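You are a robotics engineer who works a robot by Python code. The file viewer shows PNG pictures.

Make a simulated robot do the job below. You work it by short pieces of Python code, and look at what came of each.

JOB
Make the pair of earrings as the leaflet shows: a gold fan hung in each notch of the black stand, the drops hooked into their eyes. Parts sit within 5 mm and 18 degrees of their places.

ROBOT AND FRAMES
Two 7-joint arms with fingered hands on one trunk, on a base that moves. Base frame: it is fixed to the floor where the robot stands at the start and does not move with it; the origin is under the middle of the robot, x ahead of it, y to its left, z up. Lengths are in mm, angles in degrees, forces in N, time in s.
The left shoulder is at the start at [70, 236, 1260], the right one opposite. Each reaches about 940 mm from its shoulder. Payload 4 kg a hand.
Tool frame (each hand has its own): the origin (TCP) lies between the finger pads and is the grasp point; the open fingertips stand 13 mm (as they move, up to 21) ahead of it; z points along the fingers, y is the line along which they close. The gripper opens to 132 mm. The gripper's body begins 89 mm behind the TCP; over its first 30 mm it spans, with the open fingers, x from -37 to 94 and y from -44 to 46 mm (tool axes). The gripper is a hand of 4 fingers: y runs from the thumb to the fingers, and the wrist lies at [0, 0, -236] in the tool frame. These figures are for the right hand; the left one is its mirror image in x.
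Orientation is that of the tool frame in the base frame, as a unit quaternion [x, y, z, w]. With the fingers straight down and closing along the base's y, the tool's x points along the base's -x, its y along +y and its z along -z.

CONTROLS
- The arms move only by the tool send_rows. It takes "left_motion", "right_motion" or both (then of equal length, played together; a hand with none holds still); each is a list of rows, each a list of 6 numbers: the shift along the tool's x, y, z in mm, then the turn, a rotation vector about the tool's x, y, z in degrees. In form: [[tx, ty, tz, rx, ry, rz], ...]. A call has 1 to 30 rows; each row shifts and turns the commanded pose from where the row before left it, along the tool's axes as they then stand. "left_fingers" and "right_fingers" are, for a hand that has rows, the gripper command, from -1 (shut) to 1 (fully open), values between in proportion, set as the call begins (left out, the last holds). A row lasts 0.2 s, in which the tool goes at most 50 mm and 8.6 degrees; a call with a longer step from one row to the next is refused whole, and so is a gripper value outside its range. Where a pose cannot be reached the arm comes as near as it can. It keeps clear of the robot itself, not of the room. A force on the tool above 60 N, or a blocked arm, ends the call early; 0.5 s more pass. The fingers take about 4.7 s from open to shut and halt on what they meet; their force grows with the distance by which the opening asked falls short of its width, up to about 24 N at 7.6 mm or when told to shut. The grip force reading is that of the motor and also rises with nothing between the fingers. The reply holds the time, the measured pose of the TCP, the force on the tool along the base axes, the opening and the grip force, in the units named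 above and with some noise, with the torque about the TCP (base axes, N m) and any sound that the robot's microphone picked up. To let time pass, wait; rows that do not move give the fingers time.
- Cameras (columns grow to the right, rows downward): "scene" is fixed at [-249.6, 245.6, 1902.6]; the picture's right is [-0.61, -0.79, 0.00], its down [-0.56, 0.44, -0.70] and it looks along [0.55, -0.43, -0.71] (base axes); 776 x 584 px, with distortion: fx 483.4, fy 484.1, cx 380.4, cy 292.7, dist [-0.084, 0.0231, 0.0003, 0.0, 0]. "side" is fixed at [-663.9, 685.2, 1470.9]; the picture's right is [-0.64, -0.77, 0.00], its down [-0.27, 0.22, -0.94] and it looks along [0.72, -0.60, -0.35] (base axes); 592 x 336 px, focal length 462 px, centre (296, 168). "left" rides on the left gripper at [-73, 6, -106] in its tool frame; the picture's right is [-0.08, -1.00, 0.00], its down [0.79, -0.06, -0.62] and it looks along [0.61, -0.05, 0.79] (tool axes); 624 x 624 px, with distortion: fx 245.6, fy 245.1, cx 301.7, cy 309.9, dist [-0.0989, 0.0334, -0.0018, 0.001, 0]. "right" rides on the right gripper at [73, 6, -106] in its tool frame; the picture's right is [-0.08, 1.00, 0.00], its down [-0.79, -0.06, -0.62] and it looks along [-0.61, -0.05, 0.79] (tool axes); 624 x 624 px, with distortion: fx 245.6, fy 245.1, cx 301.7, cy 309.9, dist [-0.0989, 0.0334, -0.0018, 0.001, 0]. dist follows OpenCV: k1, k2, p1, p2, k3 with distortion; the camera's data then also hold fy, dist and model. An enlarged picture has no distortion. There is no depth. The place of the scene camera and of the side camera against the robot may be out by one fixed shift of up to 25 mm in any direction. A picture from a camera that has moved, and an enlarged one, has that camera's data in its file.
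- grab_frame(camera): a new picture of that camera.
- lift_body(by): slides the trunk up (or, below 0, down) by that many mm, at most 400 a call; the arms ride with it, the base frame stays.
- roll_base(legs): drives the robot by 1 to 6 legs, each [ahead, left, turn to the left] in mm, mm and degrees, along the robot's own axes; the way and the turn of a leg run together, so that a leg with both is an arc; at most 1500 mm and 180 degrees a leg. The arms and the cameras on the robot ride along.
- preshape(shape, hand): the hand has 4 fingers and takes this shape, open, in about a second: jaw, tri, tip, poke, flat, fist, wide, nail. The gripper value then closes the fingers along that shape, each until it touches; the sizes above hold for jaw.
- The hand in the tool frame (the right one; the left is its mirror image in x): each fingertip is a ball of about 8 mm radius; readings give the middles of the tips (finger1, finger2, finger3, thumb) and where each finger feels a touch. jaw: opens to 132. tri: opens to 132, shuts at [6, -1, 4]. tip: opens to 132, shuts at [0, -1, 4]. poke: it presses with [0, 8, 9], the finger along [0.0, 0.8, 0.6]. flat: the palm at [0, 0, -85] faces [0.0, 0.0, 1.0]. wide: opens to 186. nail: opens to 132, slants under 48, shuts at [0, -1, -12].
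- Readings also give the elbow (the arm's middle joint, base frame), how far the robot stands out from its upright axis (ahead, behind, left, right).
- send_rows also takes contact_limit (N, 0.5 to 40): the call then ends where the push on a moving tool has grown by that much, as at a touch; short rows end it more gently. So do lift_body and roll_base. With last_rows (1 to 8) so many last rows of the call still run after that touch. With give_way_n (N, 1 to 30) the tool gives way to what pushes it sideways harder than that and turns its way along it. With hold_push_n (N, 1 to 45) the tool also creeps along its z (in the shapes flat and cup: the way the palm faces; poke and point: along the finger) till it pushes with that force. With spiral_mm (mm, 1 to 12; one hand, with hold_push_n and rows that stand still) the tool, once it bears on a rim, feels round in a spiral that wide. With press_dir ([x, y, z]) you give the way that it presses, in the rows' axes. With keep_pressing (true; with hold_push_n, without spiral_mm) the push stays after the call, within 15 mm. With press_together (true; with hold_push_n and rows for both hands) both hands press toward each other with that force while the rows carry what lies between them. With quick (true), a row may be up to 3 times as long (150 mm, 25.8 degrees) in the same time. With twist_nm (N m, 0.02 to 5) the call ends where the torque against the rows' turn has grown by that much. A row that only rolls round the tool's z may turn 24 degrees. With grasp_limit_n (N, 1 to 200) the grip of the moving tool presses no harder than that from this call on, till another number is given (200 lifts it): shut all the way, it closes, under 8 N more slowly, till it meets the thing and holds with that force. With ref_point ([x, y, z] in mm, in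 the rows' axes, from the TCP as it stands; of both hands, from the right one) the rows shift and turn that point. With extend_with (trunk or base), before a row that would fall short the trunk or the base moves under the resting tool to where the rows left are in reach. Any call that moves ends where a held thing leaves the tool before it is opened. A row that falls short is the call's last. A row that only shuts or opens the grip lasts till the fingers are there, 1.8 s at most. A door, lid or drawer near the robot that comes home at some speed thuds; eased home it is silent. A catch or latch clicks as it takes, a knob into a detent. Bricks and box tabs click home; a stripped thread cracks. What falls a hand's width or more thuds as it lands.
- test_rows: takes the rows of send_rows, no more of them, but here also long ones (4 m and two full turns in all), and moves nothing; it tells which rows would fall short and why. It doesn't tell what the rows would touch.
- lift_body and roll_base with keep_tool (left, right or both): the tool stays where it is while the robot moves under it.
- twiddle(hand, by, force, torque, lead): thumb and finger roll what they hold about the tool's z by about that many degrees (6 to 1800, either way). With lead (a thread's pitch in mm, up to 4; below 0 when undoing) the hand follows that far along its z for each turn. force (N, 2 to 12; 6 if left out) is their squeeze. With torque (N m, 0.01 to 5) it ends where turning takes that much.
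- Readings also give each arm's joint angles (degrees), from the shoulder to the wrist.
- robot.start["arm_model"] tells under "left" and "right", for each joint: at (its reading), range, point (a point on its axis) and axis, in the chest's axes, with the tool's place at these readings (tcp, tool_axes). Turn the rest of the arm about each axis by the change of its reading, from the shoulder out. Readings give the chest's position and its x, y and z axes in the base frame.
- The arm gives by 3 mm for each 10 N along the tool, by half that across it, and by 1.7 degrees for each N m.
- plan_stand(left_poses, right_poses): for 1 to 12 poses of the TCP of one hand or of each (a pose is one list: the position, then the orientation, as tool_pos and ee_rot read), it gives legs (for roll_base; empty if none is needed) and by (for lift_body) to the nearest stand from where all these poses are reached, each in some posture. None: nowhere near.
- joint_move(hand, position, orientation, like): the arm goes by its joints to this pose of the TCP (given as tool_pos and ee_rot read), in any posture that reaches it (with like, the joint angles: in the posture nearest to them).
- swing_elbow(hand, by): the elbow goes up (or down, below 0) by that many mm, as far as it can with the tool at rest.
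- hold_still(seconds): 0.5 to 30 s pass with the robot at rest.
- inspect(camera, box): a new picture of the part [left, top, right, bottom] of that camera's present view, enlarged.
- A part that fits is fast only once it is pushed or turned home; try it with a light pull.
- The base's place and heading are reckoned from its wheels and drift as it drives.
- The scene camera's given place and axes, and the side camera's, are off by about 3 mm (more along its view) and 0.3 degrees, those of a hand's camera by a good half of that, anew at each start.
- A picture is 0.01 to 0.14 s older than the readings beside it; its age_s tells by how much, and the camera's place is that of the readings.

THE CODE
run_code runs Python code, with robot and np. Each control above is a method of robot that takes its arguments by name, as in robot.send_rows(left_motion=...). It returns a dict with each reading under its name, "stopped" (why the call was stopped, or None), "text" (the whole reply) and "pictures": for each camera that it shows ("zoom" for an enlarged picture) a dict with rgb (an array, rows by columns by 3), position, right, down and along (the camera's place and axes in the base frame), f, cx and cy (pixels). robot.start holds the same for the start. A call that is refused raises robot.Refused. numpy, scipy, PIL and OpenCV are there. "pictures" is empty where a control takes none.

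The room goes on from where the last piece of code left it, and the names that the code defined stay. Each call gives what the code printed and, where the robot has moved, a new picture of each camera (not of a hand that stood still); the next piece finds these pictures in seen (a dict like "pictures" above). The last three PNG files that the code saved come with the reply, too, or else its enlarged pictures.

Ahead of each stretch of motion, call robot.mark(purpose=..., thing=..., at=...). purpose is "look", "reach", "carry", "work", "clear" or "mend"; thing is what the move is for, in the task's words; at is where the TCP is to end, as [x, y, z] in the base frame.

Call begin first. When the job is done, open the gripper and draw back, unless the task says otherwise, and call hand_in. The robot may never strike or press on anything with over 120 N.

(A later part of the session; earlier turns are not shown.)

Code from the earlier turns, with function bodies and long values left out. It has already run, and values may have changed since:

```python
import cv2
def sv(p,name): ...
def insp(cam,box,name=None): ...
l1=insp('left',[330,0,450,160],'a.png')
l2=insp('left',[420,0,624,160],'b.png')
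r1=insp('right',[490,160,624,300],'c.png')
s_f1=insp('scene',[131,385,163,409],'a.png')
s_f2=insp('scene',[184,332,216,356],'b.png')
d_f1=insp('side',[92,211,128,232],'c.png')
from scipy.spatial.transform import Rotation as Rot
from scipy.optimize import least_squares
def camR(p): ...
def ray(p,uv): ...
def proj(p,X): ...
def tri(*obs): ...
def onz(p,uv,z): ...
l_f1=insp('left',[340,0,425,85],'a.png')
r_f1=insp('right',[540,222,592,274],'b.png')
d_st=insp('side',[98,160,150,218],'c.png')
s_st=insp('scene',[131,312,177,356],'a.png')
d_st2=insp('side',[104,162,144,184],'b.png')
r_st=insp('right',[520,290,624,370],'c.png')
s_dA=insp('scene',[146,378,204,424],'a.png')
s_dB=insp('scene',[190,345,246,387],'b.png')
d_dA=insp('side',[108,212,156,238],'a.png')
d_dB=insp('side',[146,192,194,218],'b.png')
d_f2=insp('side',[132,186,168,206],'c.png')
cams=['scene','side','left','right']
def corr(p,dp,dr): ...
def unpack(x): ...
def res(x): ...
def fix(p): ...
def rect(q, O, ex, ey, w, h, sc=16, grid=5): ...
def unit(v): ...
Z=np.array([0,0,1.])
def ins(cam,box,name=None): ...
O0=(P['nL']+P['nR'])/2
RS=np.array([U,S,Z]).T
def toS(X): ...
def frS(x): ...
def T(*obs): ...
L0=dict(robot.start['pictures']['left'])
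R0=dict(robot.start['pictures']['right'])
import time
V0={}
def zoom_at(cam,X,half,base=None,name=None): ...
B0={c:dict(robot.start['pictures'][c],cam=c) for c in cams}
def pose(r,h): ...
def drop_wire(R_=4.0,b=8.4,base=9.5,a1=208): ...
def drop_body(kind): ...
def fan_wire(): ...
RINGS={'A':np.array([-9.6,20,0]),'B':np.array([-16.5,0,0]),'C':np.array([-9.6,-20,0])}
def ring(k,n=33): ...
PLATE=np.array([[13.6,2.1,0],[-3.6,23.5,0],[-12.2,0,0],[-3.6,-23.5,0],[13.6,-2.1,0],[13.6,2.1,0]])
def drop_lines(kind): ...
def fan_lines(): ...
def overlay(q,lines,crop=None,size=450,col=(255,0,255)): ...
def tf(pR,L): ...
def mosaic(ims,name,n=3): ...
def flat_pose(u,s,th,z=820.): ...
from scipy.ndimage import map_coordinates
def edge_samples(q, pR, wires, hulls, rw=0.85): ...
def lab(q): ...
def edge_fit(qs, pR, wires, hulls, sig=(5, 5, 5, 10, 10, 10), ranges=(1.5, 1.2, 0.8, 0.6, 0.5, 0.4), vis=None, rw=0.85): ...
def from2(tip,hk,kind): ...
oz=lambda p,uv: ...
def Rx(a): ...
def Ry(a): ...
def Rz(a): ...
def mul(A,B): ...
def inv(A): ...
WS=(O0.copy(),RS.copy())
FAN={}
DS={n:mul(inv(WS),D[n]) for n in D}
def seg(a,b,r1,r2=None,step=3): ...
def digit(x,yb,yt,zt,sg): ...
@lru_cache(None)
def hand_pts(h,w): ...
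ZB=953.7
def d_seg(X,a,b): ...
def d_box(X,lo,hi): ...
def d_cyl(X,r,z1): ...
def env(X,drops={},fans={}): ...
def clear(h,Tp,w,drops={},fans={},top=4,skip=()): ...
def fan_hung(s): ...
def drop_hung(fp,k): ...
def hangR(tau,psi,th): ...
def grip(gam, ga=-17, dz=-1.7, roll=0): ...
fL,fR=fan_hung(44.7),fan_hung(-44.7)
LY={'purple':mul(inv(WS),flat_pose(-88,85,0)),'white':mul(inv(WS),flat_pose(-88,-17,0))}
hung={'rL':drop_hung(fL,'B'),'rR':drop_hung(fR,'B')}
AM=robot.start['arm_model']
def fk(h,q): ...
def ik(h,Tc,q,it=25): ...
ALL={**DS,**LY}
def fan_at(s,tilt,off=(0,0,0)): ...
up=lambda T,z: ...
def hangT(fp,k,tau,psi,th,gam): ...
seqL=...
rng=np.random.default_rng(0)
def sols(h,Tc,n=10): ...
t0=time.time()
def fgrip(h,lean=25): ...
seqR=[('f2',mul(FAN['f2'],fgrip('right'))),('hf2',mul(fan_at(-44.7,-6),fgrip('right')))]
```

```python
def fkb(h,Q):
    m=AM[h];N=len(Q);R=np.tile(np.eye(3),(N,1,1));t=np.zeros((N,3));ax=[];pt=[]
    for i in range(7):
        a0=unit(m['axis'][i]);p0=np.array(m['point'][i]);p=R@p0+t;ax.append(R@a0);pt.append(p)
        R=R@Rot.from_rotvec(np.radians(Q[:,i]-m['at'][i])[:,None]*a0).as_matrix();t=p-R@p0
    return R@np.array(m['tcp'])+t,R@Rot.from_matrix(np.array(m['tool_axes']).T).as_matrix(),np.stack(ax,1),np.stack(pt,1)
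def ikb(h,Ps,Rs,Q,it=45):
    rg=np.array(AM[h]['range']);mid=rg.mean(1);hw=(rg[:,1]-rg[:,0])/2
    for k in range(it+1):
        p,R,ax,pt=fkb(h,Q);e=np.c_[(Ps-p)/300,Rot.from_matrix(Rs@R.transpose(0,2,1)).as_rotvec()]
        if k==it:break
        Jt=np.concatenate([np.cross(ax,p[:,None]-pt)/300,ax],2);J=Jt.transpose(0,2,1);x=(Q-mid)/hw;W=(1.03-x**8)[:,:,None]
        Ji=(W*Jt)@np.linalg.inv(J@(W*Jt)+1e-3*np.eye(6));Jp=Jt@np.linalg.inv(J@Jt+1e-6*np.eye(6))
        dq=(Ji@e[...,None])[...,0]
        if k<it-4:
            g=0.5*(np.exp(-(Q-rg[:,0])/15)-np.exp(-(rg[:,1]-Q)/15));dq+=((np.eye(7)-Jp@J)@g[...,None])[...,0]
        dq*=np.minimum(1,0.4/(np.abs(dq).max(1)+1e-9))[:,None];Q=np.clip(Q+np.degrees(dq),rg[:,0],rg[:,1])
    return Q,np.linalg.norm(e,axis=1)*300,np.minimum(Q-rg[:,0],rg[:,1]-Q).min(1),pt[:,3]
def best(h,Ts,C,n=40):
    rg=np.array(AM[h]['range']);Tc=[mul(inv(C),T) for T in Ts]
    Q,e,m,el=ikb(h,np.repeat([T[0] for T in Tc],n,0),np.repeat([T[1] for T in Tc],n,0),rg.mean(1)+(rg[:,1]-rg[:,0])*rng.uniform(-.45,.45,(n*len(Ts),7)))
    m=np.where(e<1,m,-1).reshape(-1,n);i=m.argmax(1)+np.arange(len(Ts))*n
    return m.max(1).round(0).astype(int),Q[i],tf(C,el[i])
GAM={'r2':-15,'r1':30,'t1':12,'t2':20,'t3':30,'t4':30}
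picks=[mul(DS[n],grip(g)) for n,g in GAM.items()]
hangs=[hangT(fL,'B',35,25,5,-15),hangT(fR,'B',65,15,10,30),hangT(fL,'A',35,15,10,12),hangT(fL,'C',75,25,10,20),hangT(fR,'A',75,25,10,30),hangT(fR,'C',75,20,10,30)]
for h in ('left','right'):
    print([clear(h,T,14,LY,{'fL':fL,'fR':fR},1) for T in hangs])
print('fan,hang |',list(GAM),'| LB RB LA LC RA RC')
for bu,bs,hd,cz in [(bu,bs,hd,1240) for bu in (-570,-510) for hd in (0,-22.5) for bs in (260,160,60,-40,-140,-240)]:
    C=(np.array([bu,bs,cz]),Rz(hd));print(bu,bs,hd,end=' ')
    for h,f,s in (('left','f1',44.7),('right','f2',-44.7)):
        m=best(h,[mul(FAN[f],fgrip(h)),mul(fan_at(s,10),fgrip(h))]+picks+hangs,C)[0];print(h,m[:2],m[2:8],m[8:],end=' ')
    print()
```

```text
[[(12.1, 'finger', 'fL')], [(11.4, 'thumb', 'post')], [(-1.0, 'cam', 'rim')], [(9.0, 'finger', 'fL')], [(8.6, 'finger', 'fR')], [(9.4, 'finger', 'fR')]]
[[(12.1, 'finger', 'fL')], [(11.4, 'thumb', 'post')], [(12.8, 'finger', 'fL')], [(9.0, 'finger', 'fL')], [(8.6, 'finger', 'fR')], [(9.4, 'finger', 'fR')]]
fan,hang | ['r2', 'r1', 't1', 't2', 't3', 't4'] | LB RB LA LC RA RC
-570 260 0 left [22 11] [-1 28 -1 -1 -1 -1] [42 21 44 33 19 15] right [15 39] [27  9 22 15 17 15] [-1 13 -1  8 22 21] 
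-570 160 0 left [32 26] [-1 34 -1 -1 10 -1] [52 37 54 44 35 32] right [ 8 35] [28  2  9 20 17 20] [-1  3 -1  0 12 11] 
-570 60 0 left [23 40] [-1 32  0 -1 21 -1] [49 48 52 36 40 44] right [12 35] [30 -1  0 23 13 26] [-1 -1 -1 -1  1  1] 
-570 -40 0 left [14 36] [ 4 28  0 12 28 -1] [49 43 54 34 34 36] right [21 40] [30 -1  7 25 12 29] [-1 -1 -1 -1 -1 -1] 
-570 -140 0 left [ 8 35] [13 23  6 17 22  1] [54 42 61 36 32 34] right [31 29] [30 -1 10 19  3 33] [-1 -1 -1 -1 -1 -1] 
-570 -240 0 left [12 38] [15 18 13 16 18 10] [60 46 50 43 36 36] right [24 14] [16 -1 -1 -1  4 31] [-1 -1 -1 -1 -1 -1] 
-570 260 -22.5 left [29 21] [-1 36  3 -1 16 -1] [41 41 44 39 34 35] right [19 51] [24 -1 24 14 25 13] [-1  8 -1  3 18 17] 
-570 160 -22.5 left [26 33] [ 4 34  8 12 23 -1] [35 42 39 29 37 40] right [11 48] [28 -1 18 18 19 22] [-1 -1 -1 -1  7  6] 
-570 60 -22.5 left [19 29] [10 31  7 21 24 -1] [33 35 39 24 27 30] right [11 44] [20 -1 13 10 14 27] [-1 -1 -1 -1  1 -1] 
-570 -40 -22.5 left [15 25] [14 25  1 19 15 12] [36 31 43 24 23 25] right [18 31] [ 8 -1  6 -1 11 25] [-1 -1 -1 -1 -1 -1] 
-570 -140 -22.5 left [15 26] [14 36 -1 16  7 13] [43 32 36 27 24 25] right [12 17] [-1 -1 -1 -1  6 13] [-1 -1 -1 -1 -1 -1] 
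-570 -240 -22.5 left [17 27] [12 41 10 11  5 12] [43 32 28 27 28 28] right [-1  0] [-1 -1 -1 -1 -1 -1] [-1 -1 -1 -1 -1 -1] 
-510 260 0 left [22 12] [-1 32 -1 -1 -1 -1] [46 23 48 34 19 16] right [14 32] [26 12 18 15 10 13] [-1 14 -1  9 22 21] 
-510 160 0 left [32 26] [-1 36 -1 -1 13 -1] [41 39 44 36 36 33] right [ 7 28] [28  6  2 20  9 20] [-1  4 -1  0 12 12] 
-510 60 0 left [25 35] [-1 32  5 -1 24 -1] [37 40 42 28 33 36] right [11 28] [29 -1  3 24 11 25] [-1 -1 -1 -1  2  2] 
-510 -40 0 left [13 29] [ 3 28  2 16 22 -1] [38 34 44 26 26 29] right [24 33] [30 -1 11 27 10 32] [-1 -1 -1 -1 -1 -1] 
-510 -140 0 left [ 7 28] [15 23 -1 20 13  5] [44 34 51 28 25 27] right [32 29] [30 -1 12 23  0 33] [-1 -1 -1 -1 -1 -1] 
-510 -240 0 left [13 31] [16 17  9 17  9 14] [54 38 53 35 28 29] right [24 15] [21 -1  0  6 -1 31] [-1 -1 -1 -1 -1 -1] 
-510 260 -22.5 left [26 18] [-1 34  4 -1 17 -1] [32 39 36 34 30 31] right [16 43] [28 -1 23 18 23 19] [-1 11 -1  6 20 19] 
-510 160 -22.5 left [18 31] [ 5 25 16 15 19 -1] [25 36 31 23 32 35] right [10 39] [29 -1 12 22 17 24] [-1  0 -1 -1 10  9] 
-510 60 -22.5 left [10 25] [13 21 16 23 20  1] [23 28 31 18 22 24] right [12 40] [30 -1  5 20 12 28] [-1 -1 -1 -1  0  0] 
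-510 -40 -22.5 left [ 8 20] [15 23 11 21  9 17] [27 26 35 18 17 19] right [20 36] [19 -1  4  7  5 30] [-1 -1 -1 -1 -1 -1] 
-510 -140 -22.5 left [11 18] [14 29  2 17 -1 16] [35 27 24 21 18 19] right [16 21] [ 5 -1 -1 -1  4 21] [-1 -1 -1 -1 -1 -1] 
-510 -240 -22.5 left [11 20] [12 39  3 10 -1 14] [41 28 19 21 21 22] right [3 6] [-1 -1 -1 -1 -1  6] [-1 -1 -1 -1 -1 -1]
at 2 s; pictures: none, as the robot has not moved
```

```python
def gripB(gam,ga=-17,dz=-1.7,roll=0):   # thumb on the hook-tip side
    R=Rx(roll)@Ry(gam)@Rz(180);return np.array([ga,0,dz])-R@[0,-0.5,4.7],R
for gam in (0,-15,-25):
  print('pick',clear('left',mul(DS['t1'],gripB(gam)),20,{k:v for k,v in ALL.items() if k!='t1'},{'fL':fL,'fR':fR},4))
  for tau,psi in ((10,0),(25,0),(35,0),(35,10)):
    print(gam,tau,psi,clear('left',mul((tf(fL,RINGS['A'])+[6,0,-8],hangR(tau,psi,0)),gripB(gam)),14,{**LY,**hung},{'fL':fL,'fR':fR},3))
camS=toS(fix(B0['scene'])['position']);print(camS)
picks2=[mul(DS[n],grip(g)) for n,g in GAM.items()]+[mul(DS['t1'],gripB(-15))]
for bu,bs,hd,cz in [(bu,bs,hd,cz) for bu in (-550,) for hd in (0,-11,-22.5) for bs in (-20,-70,-120,-170) for cz in (1260,1200)]:
    C=(np.array([bu,bs,cz]),Rz(hd));print(bu,bs,hd,cz,end=' ')
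    m=best('left',[mul(FAN['f1'],fgrip('left')),mul(fan_at(44.7,10),fgrip('left'))]+picks2+hangs,C)[0];print(m[:2],m[2:9],m[9:],end=' ')
    m=best('right',[mul(FAN['f2'],fgrip('right')),mul(fan_at(-44.7,10),fgrip('right'))],C)[0];print(m,d_seg(tf(C,[[65,236,0]]),camS,[0,-30,900]).round(0))
```

```text
pick [(0.6, 'finger', 'floor'), (0.7, 'thumb', 'floor'), (8.8, 'finger', 'table'), (8.9, 'thumb', 'table')]
0 10 0 [(6.6, 'spare', 'leaflet'), (9.7, 'thumb', 'rL'), (11.6, 'thumb', 'fL')]
0 25 0 [(8.7, 'finger', 'rL'), (9.7, 'thumb', 'fL'), (10.5, 'spare', 'leaflet')]
0 35 0 [(-3.1, 'spare', 'rim'), (0.5, 'spare', 'floor'), (2.6, 'spare', 'table')]
0 35 10 [(-5.7, 'spare', 'rim'), (-1.8, 'spare', 'floor'), (2.6, 'spare', 'table')]
pick [(0.6, 'finger', 'floor'), (0.6, 'thumb', 'floor'), (8.8, 'finger', 'table'), (8.8, 'thumb', 'table')]
-15 10 0 [(8.5, 'spare', 'leaflet'), (9.7, 'thumb', 'rL'), (11.6, 'thumb', 'fL')]
-15 25 0 [(8.7, 'finger', 'rL'), (9.6, 'thumb', 'fL'), (11.2, 'spare', 'leaflet')]
-15 35 0 [(5.4, 'spare', 'rim'), (6.7, 'spare', 'table'), (7.0, 'finger', 'rL')]
-15 35 10 [(1.1, 'spare', 'rim'), (4.4, 'spare', 'floor'), (6.7, 'spare', 'table')]
pick [(0.6, 'finger', 'floor'), (0.6, 'thumb', 'floor'), (8.8, 'finger', 'table'), (8.8, 'thumb', 'table')]
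-25 10 0 [(9.7, 'thumb', 'rL'), (10.1, 'spare', 'leaflet'), (11.5, 'thumb', 'fL')]
-25 25 0 [(8.7, 'finger', 'rL'), (9.6, 'thumb', 'fL'), (11.7, 'spare', 'leaflet')]
-25 35 0 [(7.0, 'finger', 'rL'), (8.5, 'thumb', 'fL'), (10.0, 'spare', 'table')]
-25 35 10 [(5.8, 'spare', 'rim'), (7.3, 'finger', 'rL'), (8.5, 'thumb', 'fL')]
[-892.14  384.45 1884.09]
-550 -20 0 1260 [16 38] [ 3 29  0 10 30 -1 30] [48 44 53 34 35 38] [18 40] [131.]
-550 -20 0 1200 [18 28] [ 2 28  0 11 24 -1 29] [40 34 44 25 26 29] [24 30] [173.]
-550 -70 0 1260 [14 36] [ 8 27  0 18 27 -1 29] [49 42 55 34 33 36] [24 38] [118.]
-550 -70 0 1200 [11 26] [ 5 25  0 19 21 -1 27] [42 32 46 25 24 27] [30 34] [160.]
-550 -120 0 1260 [11 36] [12 25  2 19 23 -1 28] [51 43 58 35 33 35] [29 31] [123.]
-550 -120 0 1200 [10 25] [13 22 -1 19 16  0 26] [45 33 50 26 23 25] [33 32] [160.]
-550 -170 0 1260 [ 9 36] [14 23  7 18 20  7 26] [56 43 60 38 34 34] [33 24] [145.]
-550 -170 0 1200 [ 8 26] [15 19  3 18 13  8 24] [49 34 54 29 24 25] [33 25] [173.]
-550 -20 -11 1260 [16 32] [11 29  1 20 24 -1 27] [40 38 47 28 30 32] [18 41] [99.]
-550 -20 -11 1200 [17 22] [12 25  3 21 19 -1 22] [33 28 37 19 20 22] [22 36] [141.]
-550 -70 -11 1260 [12 31] [13 26  0 20 20  6 25] [42 37 49 29 29 30] [22 34] [85.]
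-550 -70 -11 1200 [15 20] [14 21  0 20 13  7 19] [36 27 40 20 19 20] [27 35] [126.]
-550 -120 -11 1260 [10 31] [15 23 -1 19 16 13 24] [46 38 53 31 28 29] [25 27] [96.]
-550 -120 -11 1200 [10 20] [15 18 -1 19  9 -1 19] [38 27 44 21 19 20] [30 27] [129.]
-550 -170 -11 1260 [13 32] [15 20  2 18 12 13 24] [50 39 57 34 29 30] [22 19] [125.]
-550 -170 -11 1200 [ 5 22] [15 21 -1 17  5 14 19] [43 29 49 25 19 20] [23 21] [148.]
-550 -20 -22.5 1260 [14 28] [14 30  5 20 18 13 19] [34 33 42 25 25 27] [16 35] [64.]
-550 -20 -22.5 1200 [10 17] [14 24  7 20 11 13 13] [27 22 33 15 14 17] [20 37] [106.]
-550 -70 -22.5 1260 [10 27] [15 28  0 19 13 14 17] [36 33 45 26 24 26] [19 28] [56.]
-550 -70 -22.5 1200 [11 16] [14 26  3 18  5 15 11] [30 22 36 16 14 16] [23 29] [95.]
-550 -120 -22.5 1260 [12 27] [14 30 -1 17  9 15 17] [41 34 38 27 25 25] [15 21] [82.]
-550 -120 -22.5 1200 [13 16] [14 30 -1 16  1 15 11] [33 24 28 19 15 15] [17 23] [106.]
-550 -170 -22.5 1260 [15 23] [14 40 -1 15  6 14 18] [47 35 29 27 26 27] [ 9 13] [121.]
-550 -170 -22.5 1200 [ 2 17] [13 34 -1 13 -1 14 12] [39 24 26 22 17 17] [10 15] [134.]
at 2 s; pictures: none, as the robot has not moved
```

```python
robot.mark(purpose='reach',thing='gold fans',at=[656,416,1063])
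last=robot.roll_base(legs=[[238,-106,14.5]])
print(last['text'])
```

```text
time: 4.5
left_tool_pos: [652.0, 414.7, 1062.0]
left_ee_rot: [-0.127, 0.992, -0.001, -0.001]
left_ft_force: [0.6, 0.2, -0.6]
left_torque: [0.03, -0.03, 0.04]
left_grip_width: 131.8
left_gripper_force: 0.1
left_shape: tip
left_fingertips: [[-22.1, 102.0, -11.5], [0.1, 74.3, 4.6], [22.9, 102.0, -11.2], [0.5, -76.5, 4.8]]
left_joint angles: [-33.4, 138.0, 24.7, 104.6, -60.5, 32.2, -132.3]
left_elbow: [365.6, 426.2, 1467.3]
right_tool_pos: [805.6, -41.6, 1066.5]
right_ee_rot: [-0.127, 0.992, -0.001, -0.001]
right_ft_force: [0.4, 0.3, 0.8]
right_torque: [0.0, 0.02, 0.03]
right_grip_width: 131.8
right_gripper_force: 0.0
right_shape: tip
right_fingertips: [[22.7, 102.6, -12.3], [0.0, 74.0, 4.9], [-23.1, 103.6, -12.5], [-0.1, -75.5, 3.7]]
right_joint angles: [115.1, 22.3, -105.3, 92.4, -83.8, 22.8, 68.3]
right_elbow: [694.9, -312.8, 1394.0]
trunk travel left (down, up): [-739.0, 201.0]
robot x, y, heading: [249.2, -76.9, 14.5]
stands out: [615.0, 288.0, 543.0, 412.0]
chest position: [251.2, -74.6, 1260.1]
chest axes: [[0.9677, 0.2521, -0.0041], [-0.2521, 0.9677, -0.0008], [0.0037, 0.0018, 1.0]]
at 4 s; pictures: scene, right, left, side
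```

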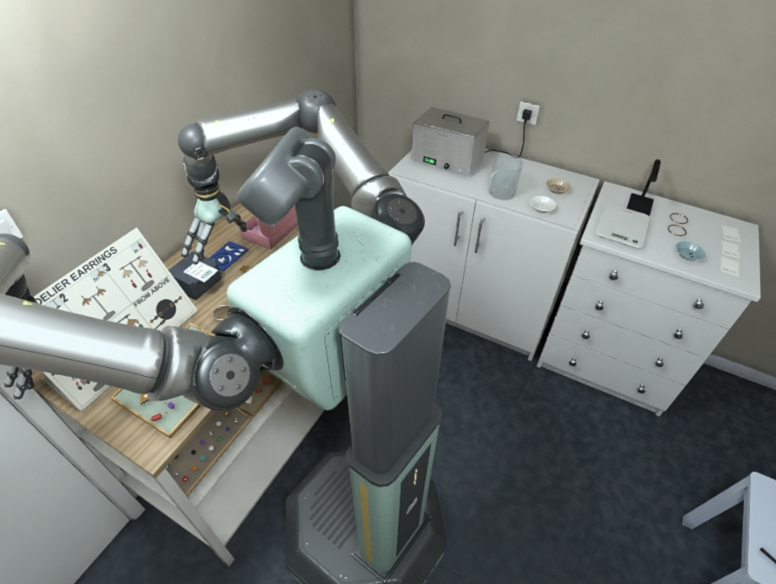

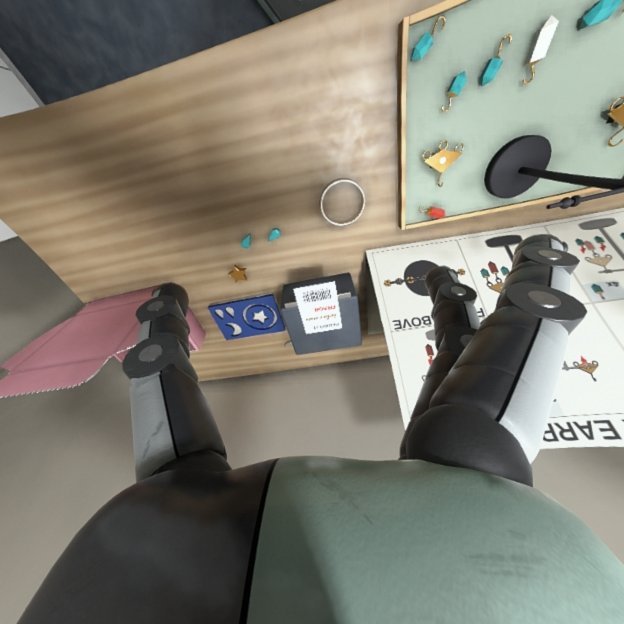

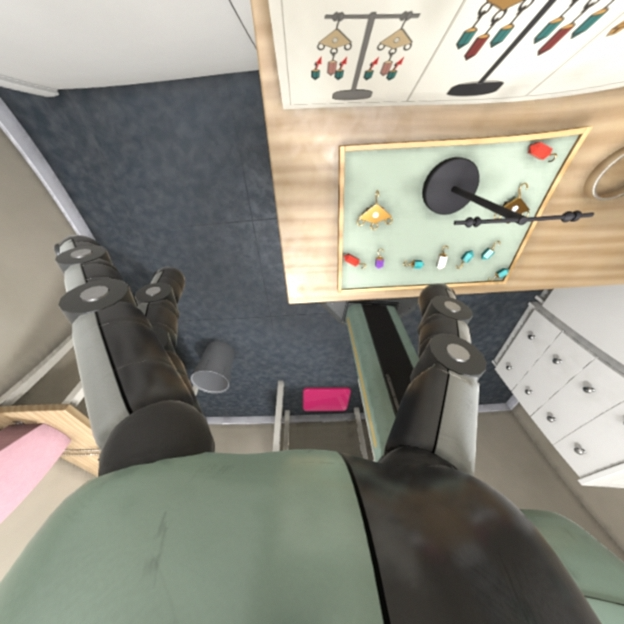

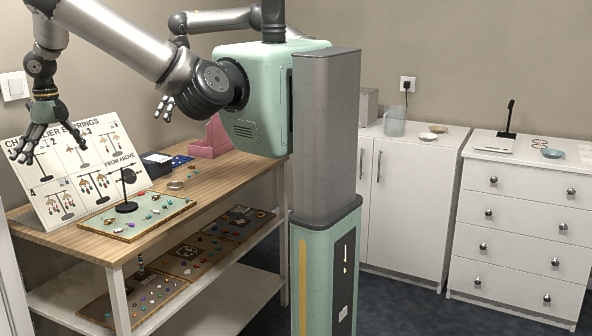

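```python
WS0=(O0.copy(),RS.copy());I4=(np.zeros(3),np.eye(3))
def cpose(p): return np.array(p['position'],float),camR(p)
def setc(p,T):
    q=dict(p);q['position']=T[0];q['right'],q['down'],q['along']=T[1].T;return q
def dT(x): return np.array(x[:3],float),Rot.from_rotvec(np.radians(x[3:6])).as_matrix()
def logT(T): return np.r_[T[0],np.degrees(Rot.from_matrix(T[1]).as_rotvec())]
HE={h:mul(inv(cpose(B0[h])),cpose(fix(B0[h]))) for h in ('left','right')}
def view(p):
    if p['cam'] in HE: T=mul(inv(WS),mul(cpose(p),HE[p['cam']]))
    else: T=mul(inv(WS0),cpose(fix(p)))
    q=setc(p,T);q['nom']=cpose(p);return q
def pj(q,C,X):
    c=(X-C[0])@C[1];return q['f']*c[:,:2]/c[:,2:]+[q['cx'],q['cy']]
def rev(prof,s0,sg):
    t=np.linspace(0,2*np.pi,24,endpoint=False);return np.vstack([np.c_[r*np.cos(t),0*t+s0+sg*s,ZB+r*np.sin(t)] for s,r in prof])
def line(a,b,st=1.5): return seg(a,b,0,step=st)[:,:3]
MOD={'t':([(drop_wire(),.85)],[drop_body('t')]),'r':([(drop_wire(),.85)],[drop_body('r')]),
     'f':([(fan_wire(),.85)]+[(ring(k)[4:-4],.85) for k in 'ABC'],[np.vstack([PLATE[:5]+[0,0,1.3],PLATE[:5]-[0,0,1.3]])]),
     's':([(line([0,k*a,ZB],[0,k*b,ZB]),2.0) for k in (1,-1) for a,b in ((7,35),(54,61))]+[(line([0,0,836],[0,0,946],3),4.0)],
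          [rev([(1.7,3.3),(3.2,4.65),(4.6,4.65),(7.5,2.3)],k*44.7,sg) for k in (1,-1) for sg in (1,-1)])}
MOD['p']=MOD['t'];MOD['w']=MOD['r']
def lines_of(k): return drop_lines('t') if k in 'tp' else drop_lines('r') if k in 'rw' else fan_lines() if k=='f' else [w for w,_ in MOD['s'][0]]+[b[24:48] for b in MOD['s'][1]]
def sil(q,C,pR,k):
    cam=(C[0]-pR[0])@pR[1];pts=[];nrm=[]
    for W,rw in MOD[k][0]:
        n=np.cross(np.gradient(W,axis=0),W-cam);n/=np.linalg.norm(n,axis=1)[:,None]+1e-9
        for sg in (1,-1): pts.append(W+sg*rw*n);nrm.append(sg*n)
    for B in MOD[k][1]:
        idx=cv2.convexHull(pj(q,C,tf(pR,B)).astype(np.float32),returnPoints=False)[:,0]
        for i,j in zip(idx,np.roll(idx,1)):
            m=int(np.linalg.norm(B[i]-B[j]))
            if m<1: continue
            n=unit(np.cross(B[j]-B[i],B[i]-cam));n=n if n@(B[i]-B.mean(0))>0 else -n
            pts.append(B[i]+(B[j]-B[i])*((np.arange(m)+.5)/m)[:,None]);nrm.append(np.tile(n,(m,1)))
    pts=np.vstack(pts);n=np.vstack(nrm);tg=np.cross(n,pts-cam);tg/=np.linalg.norm(tg,axis=1)[:,None]
    uv=pj(q,C,tf(pR,pts));dn=pj(q,C,tf(pR,pts+n))-uv;dt=pj(q,C,tf(pR,pts+tg))-uv
    m=np.c_[-dt[:,1],dt[:,0]];m/=np.sum(m*dn,1)[:,None]
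    return pts,uv,dn,m
def coarse(q,C,pR,k,rg):
    pts,uv,dn,m=sil(q,C,pR,k);I=lab(q);sc=np.median(np.linalg.norm(dn,axis=1));H,W=I.shape[:2]
    g=np.arange(-rg,rg+.01,0.3)*sc;sh=np.stack(np.meshgrid(g,g),-1).reshape(-1,1,2)
    def at(x): x=np.round(x).astype(int);return I[np.clip(x[...,1],0,H-1),np.clip(x[...,0],0,W-1)]
    s=np.minimum(np.linalg.norm(at(uv+.3*dn+sh)-at(uv-.3*dn+sh),axis=-1),30).mean(1);b=s.argmax()
    return pts,uv+sh[b],m,s[b]
def fine(q,C,pR,k,rg):
    pts,uv,dn,m=sil(q,C,pR,k);ts=np.linspace(-rg,rg,31);I=lab(q)
    smp=lambda o:np.stack([map_coordinates(I[...,c],[uv[:,1,None]+dn[:,1,None]*(ts+o),uv[:,0,None]+dn[:,0,None]*(ts+o)],order=1,mode='nearest') for c in range(3)],-1)
    gm=np.linalg.norm(smp(.15)-smp(-.15),axis=-1);j=np.argmax(gm*np.exp(-0.5*(ts/rg)**2),1);st=gm[np.arange(len(j)),j]
    ok=(st>5)&(j>0)&(j<30)&(uv[:,0]>2)&(uv[:,1]>2)&(uv[:,0]<I.shape[1]-3)&(uv[:,1]<I.shape[0]-3)
    return pts[ok],(uv+dn*ts[j][:,None])[ok],m[ok],ok.mean()
def solve(items,state,sig,crg=None,ranges=(1.0,.7,.5,.4),x=None):
    # items: (picture, model key); state(x) gives for each item (camera pose, part pose)
    sig=np.array(sig,float);x=np.zeros(len(sig)) if x is None else x
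    for rg in ([('c',crg),('c',min(crg,1.8))] if crg else [])+[('f',r) for r in ranges]:
        obs=[(coarse if rg[0]=='c' else fine)(q,C,pR,k,rg[1]) for (q,k),(C,pR) in zip(items,state(x))]
        raw=lambda x:[np.sum((pj(q,C,tf(pR,o[0]))-o[1])*o[2],1) for (q,k),(C,pR),o in zip(items,state(x),obs)]
        def rs(x):
            r=np.concatenate(raw(x))/(1.5 if rg[0]=='c' else .15);return np.r_[np.sign(r)*np.sqrt(np.log1p(r*r)),x/sig*(1 if rg[0]=='c' else 2)]
        s=least_squares(rs,x,x_scale=sig);x=s.x
    return x,[(q['cam'][:2],k,round(o[3],2),round(float(np.median(np.abs(r))),2) if len(r) else None) for (q,k),o,r in zip(items,obs,raw(x))],obs
def frame(cam):
    p=dict(robot.grab_frame(camera=cam)['pictures'][cam]);p['cam']=cam;return view(p)
def zoom(fq,X,half,name=None): return view(zoom_at(fq['cam'],np.array(X,float),half,fq,name))
def centre(k,pR): return tf(pR,{'f':[5,0,0],'s':[0,0,905]}.get(k,[-14,0,0]))
HALF={'f':36,'s':85}
LM={**DS,**FAN,'stand':I4}
for n,ps,T0 in (('purple',[l1,r1,s_dA,d_dA],flat_pose(-89,85,0)),('white',[l2,s_dB,d_dB],flat_pose(-89,-17,-3))):
    T0=mul(inv(WS0),T0);qs=[view(p) for p in ps]
    x,info,_=solve([(q,n[0]) for q in qs],lambda x:[(cpose(q),mul(T0,dT(x))) for q in qs],[3,3,.5,2,2,10],3);LM[n]=LY[n]=mul(T0,dT(x));print(n,x,info)
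qs=[view(p) for p in (s_st,d_st,d_st2,r_st)]
Tb=(np.array([0,0,ZB]),np.eye(3));sT=lambda x:mul(mul(Tb,dT(x)),inv(Tb))
x,info,_=solve([(q,'s') for q in qs],lambda x:[(cpose(q),sT(x)) for q in qs],[1,1,1,.2,.2,1]);print('stand',x,info);LM['stand']=sT(x)
# new views
items=[];names=[]
for cam,ns in (('left',['f1','r1','purple','t1','t3','r2','stand']),('right',['f2','r2','t4','t3','t2','stand'])):
    fq=frame(cam)
    for n in ns: items.append((zoom(fq,centre(n[0],LM[n]),HALF.get(n[0],24)+10),n[0]));names.append(n)
Tm=(np.array([-50,0,850.]),np.eye(3));wT=lambda x:mul(mul(Tm,dT(x)),inv(Tm))
st=lambda x:[(mul(wT(x),cpose(q)),LM[n]) for (q,k),n in zip(items,names)]
x,info,_=solve(items,st,[8,8,1,.1,.1,1],12);print(x,info)
mosaic([overlay(setc(q,C),[tf(pR,L) for L in lines_of(k)],size=330) for (q,k),(C,pR) in zip(items,st(x))],'a.png',5)
```

```text
purple [-0.11  0.81  0.07  0.02  0.02  0.09] [('le', 'p', np.float64(0.9), 0.07), ('ri', 'p', np.float64(0.97), 0.06), ('sc', 'p', np.float64(0.96), 0.03), ('si', 'p', np.float64(0.95), 0.03)]
white [ 0.2   0.36  0.01 -0.1  -0.11 -2.91] [('le', 'w', np.float64(0.99), 0.11), ('sc', 'w', np.float64(0.89), 0.03), ('si', 'w', np.float64(0.86), 0.03)]
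stand [ 0.18  0.01 -0.14 -0.08 -0.34  0.22] [('sc', 's', np.float64(0.85), 0.06), ('si', 's', np.float64(0.92), 0.06), ('si', 's', np.float64(0.77), 0.04), ('ri', 's', np.float64(0.66), 0.17)]
[-0.19  1.93  0.21  0.16 -0.08 -0.57] [('le', 'f', np.float64(0.97), 0.14), ('le', 'r', np.float64(0.58), 0.06), ('le', 'p', np.float64(0.76), 0.22), ('le', 't', np.float64(0.71), 0.2), ('le', 't', np.float64(0.92), 0.19), ('le', 'r', np.float64(0.88), 0.18), ('le', 's', np.float64(0.79), 0.08), ('ri', 'f', np.float64(0.87), 0.15), ('ri', 'r', np.float64(0.67), 0.23), ('ri', 't', np.float64(0.93), 0.02), ('ri', 't', np.float64(0.9), 0.08), ('ri', 't', np.float64(0.94), 0.08), ('ri', 's', np.float64(0.48), 0.11)]
at 4 s; pictures: a.png
```

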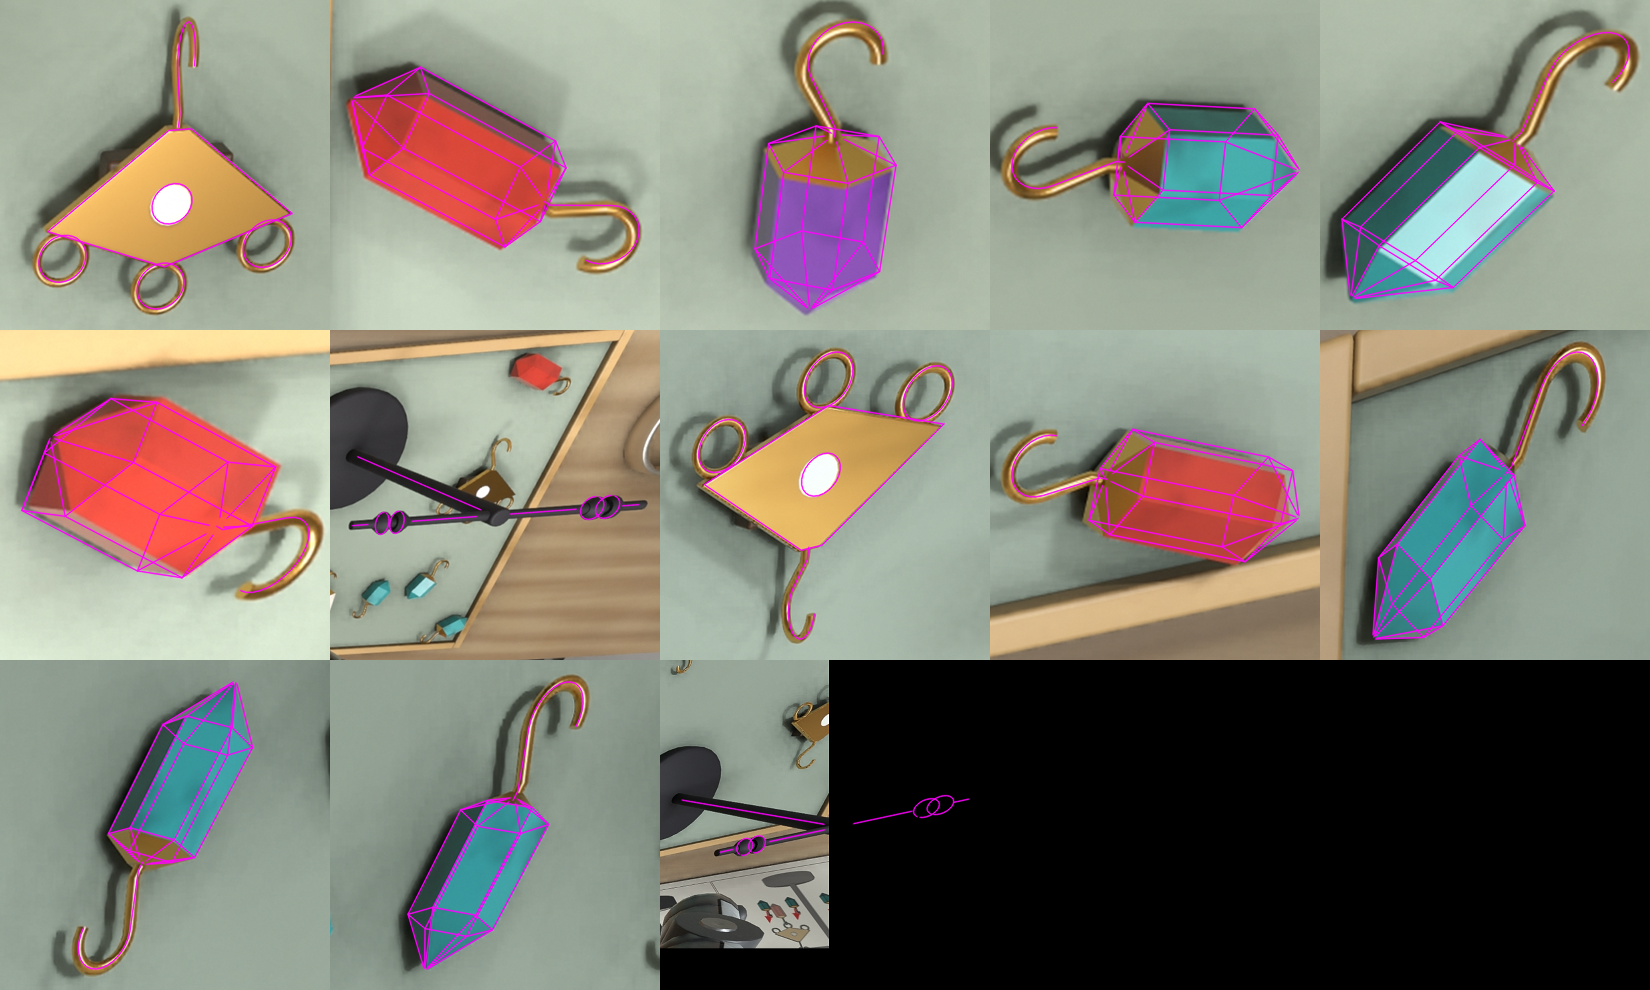

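```python
Wd=wT(x)
it2=[(setc(q,mul(Wd,cpose(q))),k) for q,k in items];nm2=list(names);stn=[4 if q['cam']=='left' else 5 for q,k in items]
old={**V0,'f1':[s_f1,d_f1,l_f1,r_f1],'f2':[s_f2,d_f2],'purple':[l1,r1,s_dA,d_dA],'white':[l2,s_dB,d_dB],'stand':[s_st,d_st,d_st2,r_st]}
for n,ps in old.items():
    for p in ps: it2.append((view(p),n[0]));nm2.append(n);stn.append(cams.index(p['cam']))
on=list(LM)
def st2(x):
    Cs=[wT(x[6*i:6*i+6]) for i in range(6)];Os={n:mul(LM[n],dT(x[36+6*i:42+6*i]) if n!='stand' else sT(x[36+6*i:42+6*i])) for i,n in enumerate(on)}
    return [(mul(Cs[s],c),Os[n]) for c,n,s in zip(cp2,nm2,stn)]
cp2=[cpose(q) for q,k in it2]
t0=time.time()
x2,info,_=solve(it2,st2,[.7,.7,.7,.15,.15,.15]*6+[.7,.7,.4,1,.5,1]*len(on),ranges=(.7,.5,.4))
print(time.time()-t0);print(x2.reshape(-1,6)[:6]);print([i[3] for i in info])
S2=st2(x2)
for n,(C,Op) in zip(nm2,S2): LM[n]=Op
for n in LM: print(n,LM[n][0] if n!='stand' else tf(LM[n],[[0,44.7,ZB],[0,-44.7,ZB],[0,0,830]]),LM[n][1][2]*57.3)
CAL=[]   # (hand, nominal camera pose, camera pose in the stand frame)
for s,h in ((4,'left'),(5,'right')):
    i=stn.index(s);CAL.append((h,it2[i][0]['nom'],S2[i][0]))
WS=mul(WS0,inv(Wd))
for n in DS: DS[n]=LM[n]
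for n in FAN: FAN[n]=LM[n]
def now(h): return mul(inv(WS),pose(last,h))
def rows_of(Ts): return [[float(v) for v in logT(mul(inv(a),b))] for a,b in zip(Ts[:-1],Ts[1:])]
def back(T,d): return mul(T,(np.array([0,0,-d]),np.eye(3)))
GF={'left':mul(FAN['f1'],fgrip('left',24)),'right':mul(FAN['f2'],fgrip('right',24))}
HF={'left':mul(fan_at(44.7,12),fgrip('left',24)),'right':mul(fan_at(-44.7,12),fgrip('right',24))}
r=robot.test_rows(left_motion=rows_of([now('left'),back(GF['left'],120),GF['left'],back(GF['left'],60),back(HF['left'],60),HF['left'],back(HF['left'],100),hangs[0],hangs[1]]));print(r['text']);print(r.keys())
r=robot.test_rows(right_motion=rows_of([now('right'),back(GF['right'],120),GF['right'],back(GF['right'],60),back(HF['right'],60),HF['right']]));print(r['text'])
```

```text
5.80772066116333
[[-0.61  0.34  0.87 -0.02  0.01 -0.03]
 [-0.12  0.18  0.04  0.01  0.09 -0.03]
 [ 0.08  0.3   0.71  0.06 -0.12  0.02]
 [-0.38 -0.14  0.65 -0.13 -0.04 -0.1 ]
 [ 0.02 -0.48 -0.97 -0.04 -0.02  0.12]
 [-0.09 -0.07  0.31 -0.03 -0.06  0.04]]
[0.06, 0.02, 0.06, 0.04, 0.05, 0.02, 0.07, 0.05, 0.03, 0.03, 0.05, 0.05, 0.04, 0.05, 0.06, 0.05, 0.06, 0.03, 0.05, 0.08, 0.05, 0.05, 0.03, 0.05, 0.03, 0.03, 0.03, 0.03, 0.05, 0.05, 0.03, 0.03, 0.06, 0.05, 0.03, 0.06, 0.05, 0.05, 0.05, 0.07, 0.05, 0.03, 0.03, 0.1, 0.03, 0.03, 0.05, 0.05, 0.06, 0.05]
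r1 [-112.57  109.76  820.16] [ -0.03  -0.5  -57.3 ]
t1 [-112.06   40.37  820.23] [ -0.01  -0.63 -57.3 ]
t2 [-121.7   -49.81  820.26] [  0.14  -0.61 -57.3 ]
t3 [-84.9  -99.48 820.2 ] [ -0.17   0.13 -57.3 ]
t4 [-150.2  -115.28  820.26] [ -0.08  -0.31 -57.3 ]
r2 [  28.67 -120.86  820.25] [ -0.17  -0.48 -57.3 ]
f1 [-30.47  99.42 823.55] [ 0.12 -0.01 57.3 ]
f2 [-30.07 -99.67 823.67] [ 0.16 -0.09 57.3 ]
stand [[  0.3   44.8  953.48]
 [  0.54 -44.6  953.55]
 [  0.62  -0.   829.81]] [ 0.09 -0.05 57.3 ]
purple [-89.15  84.32 820.04] [ -0.05  -0.04 -57.3 ]
white [-88.76 -17.36 819.95] [ -0.14   0.13 -57.3 ]
left hand would fall short: row 4, 5, 6, 7, 8 (row 4: joint 7 at its end (1 is at the shoulder); short by 50.0 mm and 61.0 degrees; another posture of the arm reaches the last pose; with extend_with the robot looks for a place from which the rows are in reach)
left fingertips at the last pose, as now bent (base frame): [[678.0, 125.0, 978.0], [707.0, 148.0, 964.0], [694.0, 163.0, 998.0], [742.0, 206.0, 830.0]]
dict_keys(['stopped', 'text', 'left hand would fall short', 'left fingertips at the last pose, as now bent (base frame)', 'pictures'])
right hand would fall short: row 1, 2, 3, 4 (row 1: joint 5, 7 at its end (1 is at the shoulder); short by 54.0 mm and 36.0 degrees; another posture of the arm reaches the last pose; with extend_with the robot looks for a place from which the rows are in reach)
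right fingertips at the last pose, as now bent (base frame): [[755.0, 110.0, 1004.0], [766.0, 129.0, 970.0], [776.0, 90.0, 969.0], [702.0, 226.0, 876.0]]
at 4 s; pictures: scene, side
```

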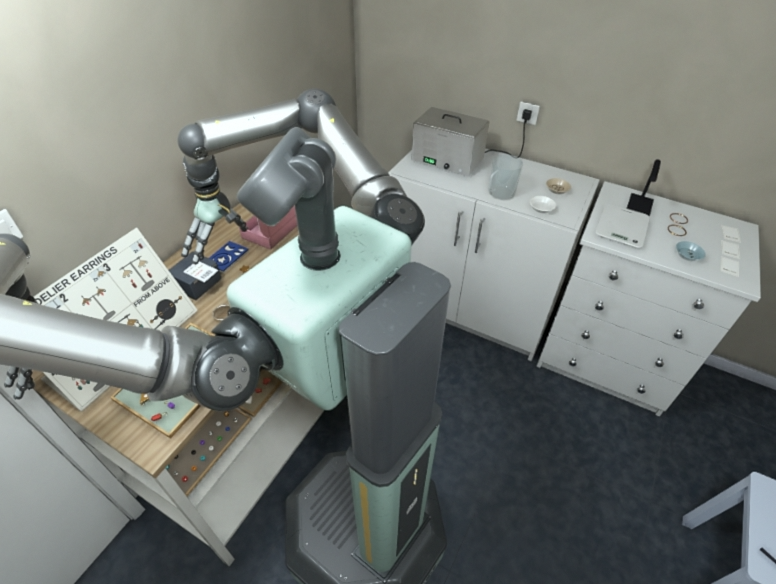

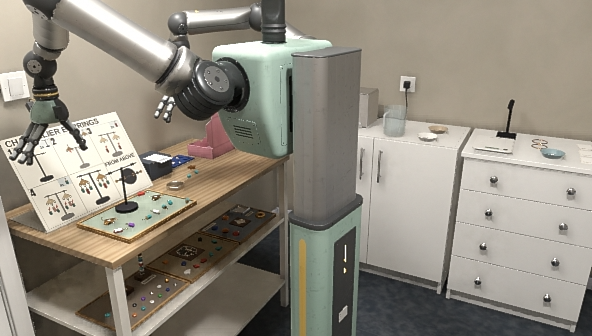

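```python
def chest(): return mul(inv(WS),(np.array(last['chest position'],float),Rot.from_matrix(np.array(last['chest axes']).T).as_matrix()))
def fam(h,T,n=150):
    rg=np.array(AM[h]['range']);C=chest();Tc=mul(inv(C),T)
    Q,e,m,el=ikb(h,np.tile(Tc[0],(n,1)),np.tile(Tc[1],(n,1,1)),rg.mean(1)+(rg[:,1]-rg[:,0])*rng.uniform(-.48,.48,(n,7)),60)
    out=[]
    for i in np.argsort(-m):
        if e[i]<1 and all(np.abs(Q[i]-o[1]).max()>35 for o in out): out.append((round(m[i]),Q[i].round(0),tf(C,el[i]).round(0)))
    return out
def pf(nm,h,T):
    print(nm,h)
    for o in fam(h,T): print('   ',*o)
def fgripB(h,lean=0,fi=(5.5,24.8)):
    m=1 if h=='left' else -1
    f=np.array([-20.9,-12.7*m,0]);th=np.array([fi[0],fi[1]*m,0]);y=unit(f-th);R=np.array([np.cross(y,-Z),y,-Z]).T@Ry(lean*m)
    return (th+f)/2-R@[0,-0.7,4.7],R
for h,f,s in (('left','f1',44.7),('right','f2',-44.7)):
    pf('A pick',h,GF[h]);pf('A hang',h,HF[h])
    for lean in (0,):
        print(clear(h,mul(FAN[f],fgripB(h,lean)),40,ALL,{}))
        for tilt in (10,15,20): print(tilt,[clear(h,mul(fan_at(s,tilt,o),fgripB(h,lean)),w,ALL,{},2) for o,w in (((10,0,-10),29),((9,0,0),29),((0,0,-3),40))])
        pf('B pick',h,mul(FAN[f],fgripB(h,lean)));pf('B hang',h,mul(fan_at(s,18),fgripB(h,lean)))
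```

```text
A pick left
    10 [   1.   -5.    9.  119.   46. -105.    6.] [-420.   98.  914.]
    6 [ 105.  -17.  141.  118.   57.  -26. -127.] [-136.   -2. 1327.]
    5 [ -61.  135.   14.  120.  -10.  -16. -158.] [-186.  332. 1354.]
    1 [  89.   68. -119.  119.  -39.  -20. -171.] [-253.  413. 1243.]
A hang left
    30 [-12.  43. -44. 114.  49.   3.  75.] [-456.  352.  993.]
    27 [-29.   5.   1. 117.  -5.  10.  55.] [-588.  178.  943.]
    2 [168. 137. 134. 114.  50.   3.  76.] [-452.  354.  994.]
[(2.0, 'finger', 'floor'), (2.6, 'thumb', 'floor'), (5.6, 'spare', 't1'), (6.6, 'thumb', 'rim')]
10 [[(-1.2, 'spare', 'foot'), (10.1, 'finger', 'post')], [(8.8, 'spare', 'foot'), (8.8, 'thumb', 'bar')], [(6.2, 'spare', 'foot'), (13.1, 'thumb', 'bar')]]
15 [[(2.7, 'spare', 'foot'), (13.0, 'finger', 'post')], [(8.3, 'thumb', 'bar'), (12.6, 'spare', 'foot')], [(12.9, 'spare', 'foot'), (13.1, 'thumb', 'bar')]]
20 [[(10.1, 'spare', 'foot'), (14.4, 'thumb', 'bar')], [(7.8, 'thumb', 'bar'), (16.5, 'finger', 'post')], [(13.0, 'thumb', 'bar'), (20.1, 'finger', 'post')]]
B pick left
    20 [  94.   47. -119.  105.  -64.   -4.   30.] [-165.  325. 1266.]
B hang left
    14 [ -15.   25.  -36.  130.   53.  -34. -129.] [-492.  264.  941.]
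    12 [  81.   41. -125.  130.  -58. -103.   52.] [-154.  297. 1198.]
A pick right
    25 [  89.   13. -116.   99.  -44.  -19. -147.] [-189. -437. 1240.]
    11 [  9. -12. -32. 101.  31. -92.  43.] [-432. -260.  931.]
A hang right
    31 [  7.   8. -66.  95.  42.  -0.  58.] [-470. -366.  915.]
    6 [  80.  -16. -141.   92.  -61. -108. -111.] [-190. -268. 1179.]
[(2.1, 'finger', 'floor'), (2.7, 'thumb', 'floor'), (6.6, 'thumb', 'rim'), (10.3, 'finger', 'table')]
10 [[(-1.2, 'spare', 'foot'), (10.1, 'finger', 'post')], [(8.8, 'spare', 'foot'), (8.8, 'thumb', 'bar')], [(6.2, 'spare', 'foot'), (13.1, 'thumb', 'bar')]]
15 [[(2.7, 'spare', 'foot'), (13.0, 'finger', 'post')], [(8.3, 'thumb', 'bar'), (12.6, 'spare', 'foot')], [(12.9, 'spare', 'foot'), (13.1, 'thumb', 'bar')]]
20 [[(10.1, 'spare', 'foot'), (14.4, 'thumb', 'bar')], [(7.8, 'thumb', 'bar'), (16.5, 'finger', 'post')], [(13.0, 'thumb', 'bar'), (20.1, 'finger', 'post')]]
B pick right
    17 [  93.   -6. -118.   74.  -63.   10.   38.] [-174. -326. 1260.]
    4 [  26.  -13.  -38.   82.   17. -111. -111.] [-342. -268.  969.]
B hang right
    20 [  75.    1. -117.  104.  -17.  -95.    6.] [-191. -367. 1155.]
    16 [   6.   -7.  -66.   99.   65.  -30. -142.] [-462. -273.  922.]
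at 4 s; pictures: none, as the robot has not moved
```

```python
GF={'left':mul(FAN['f1'],fgripB('left')),'right':mul(FAN['f2'],fgripB('right'))}
HF={'left':mul(fan_at(44.7,16),fgripB('left')),'right':mul(fan_at(-44.7,16),fgripB('right'))}
def test(h,Ts,**kw):
    r=robot.test_rows(**{h+'_motion':rows_of([now(h)]+list(Ts))});t=r['text'].split('\n')[0];return t
sh_=lambda T,v:(T[0]+np.array(v,float),T[1])
print(test('left',[back(GF['left'],100),GF['left'],back(GF['left'],30),back(HF['left'],60),HF['left'],back(HF['left'],100),hangs[0],hangs[1]]))
print(test('right',[back(GF['right'],100),GF['right'],back(GF['right'],30),back(HF['right'],60),HF['right']]))
for n,T_ in zip(list(GAM)+['t1B'],picks2): pf(n,'left',T_)
for i,T_ in enumerate(hangs): pf('hang%d'%i,'left',T_)
q0=np.array(last['left_joint angles']);f_=fam('left',sh_(GF['left'],[-10,10,130]));print(f_[0])
Q=q0+(f_[0][1]-q0)*np.linspace(0,1,9)[:,None];p_,R_,_,pt_=fkb('left',Q);print(np.c_[tf(chest(),p_),tf(chest(),pt_[:,3])].round(0))
```

```text
left hand would fall short: row 4, 5, 6, 7, 8 (row 4: joint 1, 2 at its end (1 is at the shoulder); short by 47.0 mm and 34.0 degrees; another posture of the arm reaches the last pose; with extend_with the robot looks for a place from which the rows are in reach)
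right hand would fall short: row 4, 5 (row 4: the arm would meet the robot's body; short by 29.0 mm and 20.0 degrees; another posture of the arm reaches the last pose; with extend_with the robot looks for a place from which the rows are in reach)
r2 left
    14 [  94.   -2. -126.   68.  -70.    7.  -33.] [-116.   39. 1265.]
    3 [  30.   -6.  -23.   78.  -25. -112. -148.] [-264.   51.  977.]
    0 [  40.    2.  -54.   74.   50. -115.  161.] [-218.   83. 1006.]
r1 left
    25 [  83.   64. -110.  100.  -59.   22.  -79.] [-236.  400. 1230.]
    8 [102.  -2. 139.  98.  69.  18. -22.] [-110.   86. 1308.]
    1 [-65. 134.  15. 104. -18.  32. -61.] [-183.  335. 1339.]
t1 left
t2 left
    20 [  97.   11. -127.   89.  -64.   25. -123.] [-105.  118. 1283.]
t3 left
    20 [  76.   34. -108.  124.  -58.  -50.   57.] [-138.  254. 1180.]
    18 [  -6.   12.  -37.  126.   34.  -85. -106.] [-453.  184.  916.]
    18 [-10.   6. -21. 126. -20. -84. -68.] [-479.  162.  914.]
t4 left
    7 [  96.  -16. -135.   72.  -71.   40. -145.] [-147.  -38. 1274.]
t1B left
    27 [  84.   54. -109.  117.  -57.   -6.  -29.] [-189.  354. 1228.]
    0 [-66. 146.  26. 120. -23.   2. -17.] [-148.  269. 1355.]
hang0 left
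    46 [  5.  60. -24.  98. -36.  30. -17.] [-365.  414. 1081.]
    44 [  59.   73. -103.  100.    8.   33.    4.] [-297.  432. 1188.]
hang1 left
    38 [ 24.  57. -83. 106.  42.  12.  21.] [-323.  386. 1065.]
    37 [ -2.  50. -45. 107.  18.  16.  10.] [-402.  375. 1019.]
    37 [-17.  28. -10. 107. -18.  16.  -7.] [-488.  292.  954.]
hang2 left
    52 [ 33.  69. -85.  92.  31.  44.   8.] [-322.  426. 1134.]
    52 [ -6.  52. -15.  92. -29.  44. -25.] [-405.  395. 1041.]
hang3 left
    31 [ 27.  69. -86. 113.  39.   7.  35.] [-335.  428. 1127.]
    30 [-22.  28.   4. 114. -29.   9.   7.] [-515.  306.  967.]
    30 [ -3.  64. -47. 114.  23.  10.  28.] [-395.  426. 1088.]
    0 [170. 120. 144. 114.  16.  11.  25.] [-417.  420. 1072.]
hang4 left
    30 [ 25.  57. -88. 114.  51.  -5.  23.] [-323.  389. 1068.]
    28 [ -2.  52. -52. 116.  32.  -0.  16.] [-402.  383. 1027.]
    27 [-22.  28. -14. 117.  -4.   3.   1.] [-517.  295.  961.]
    0 [170. 133. 141. 116.  23.   1.  12.] [-437.  369. 1008.]
hang5 left
    31 [ 28.  55. -89. 113.  46.  -4.  24.] [-307.  376. 1062.]
    30 [ -0.  48. -50. 114.  24.   1.  15.] [-397.  366. 1011.]
(14, array([ 118.,   50., -125.,  116.,  -70.,   10.,   35.]), array([-196.,  343., 1359.]))
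[[   3.  199. 1066. -252.  323. 1468.]
 [ -22.  313. 1082. -330.  388. 1458.]
 [ -61.  360. 1049. -388.  437. 1409.]
 [ -83.  338.  994. -408.  465. 1340.]
 [ -85.  266.  948. -387.  471. 1275.]
 [ -80.  177.  927. -335.  456. 1237.]
 [ -78.  106.  925. -272.  426. 1239.]
 [ -72.   80.  934. -219.  386. 1283.]
 [ -48.  110.  961. -196.  342. 1360.]]
at 4 s; pictures: scene, side
```

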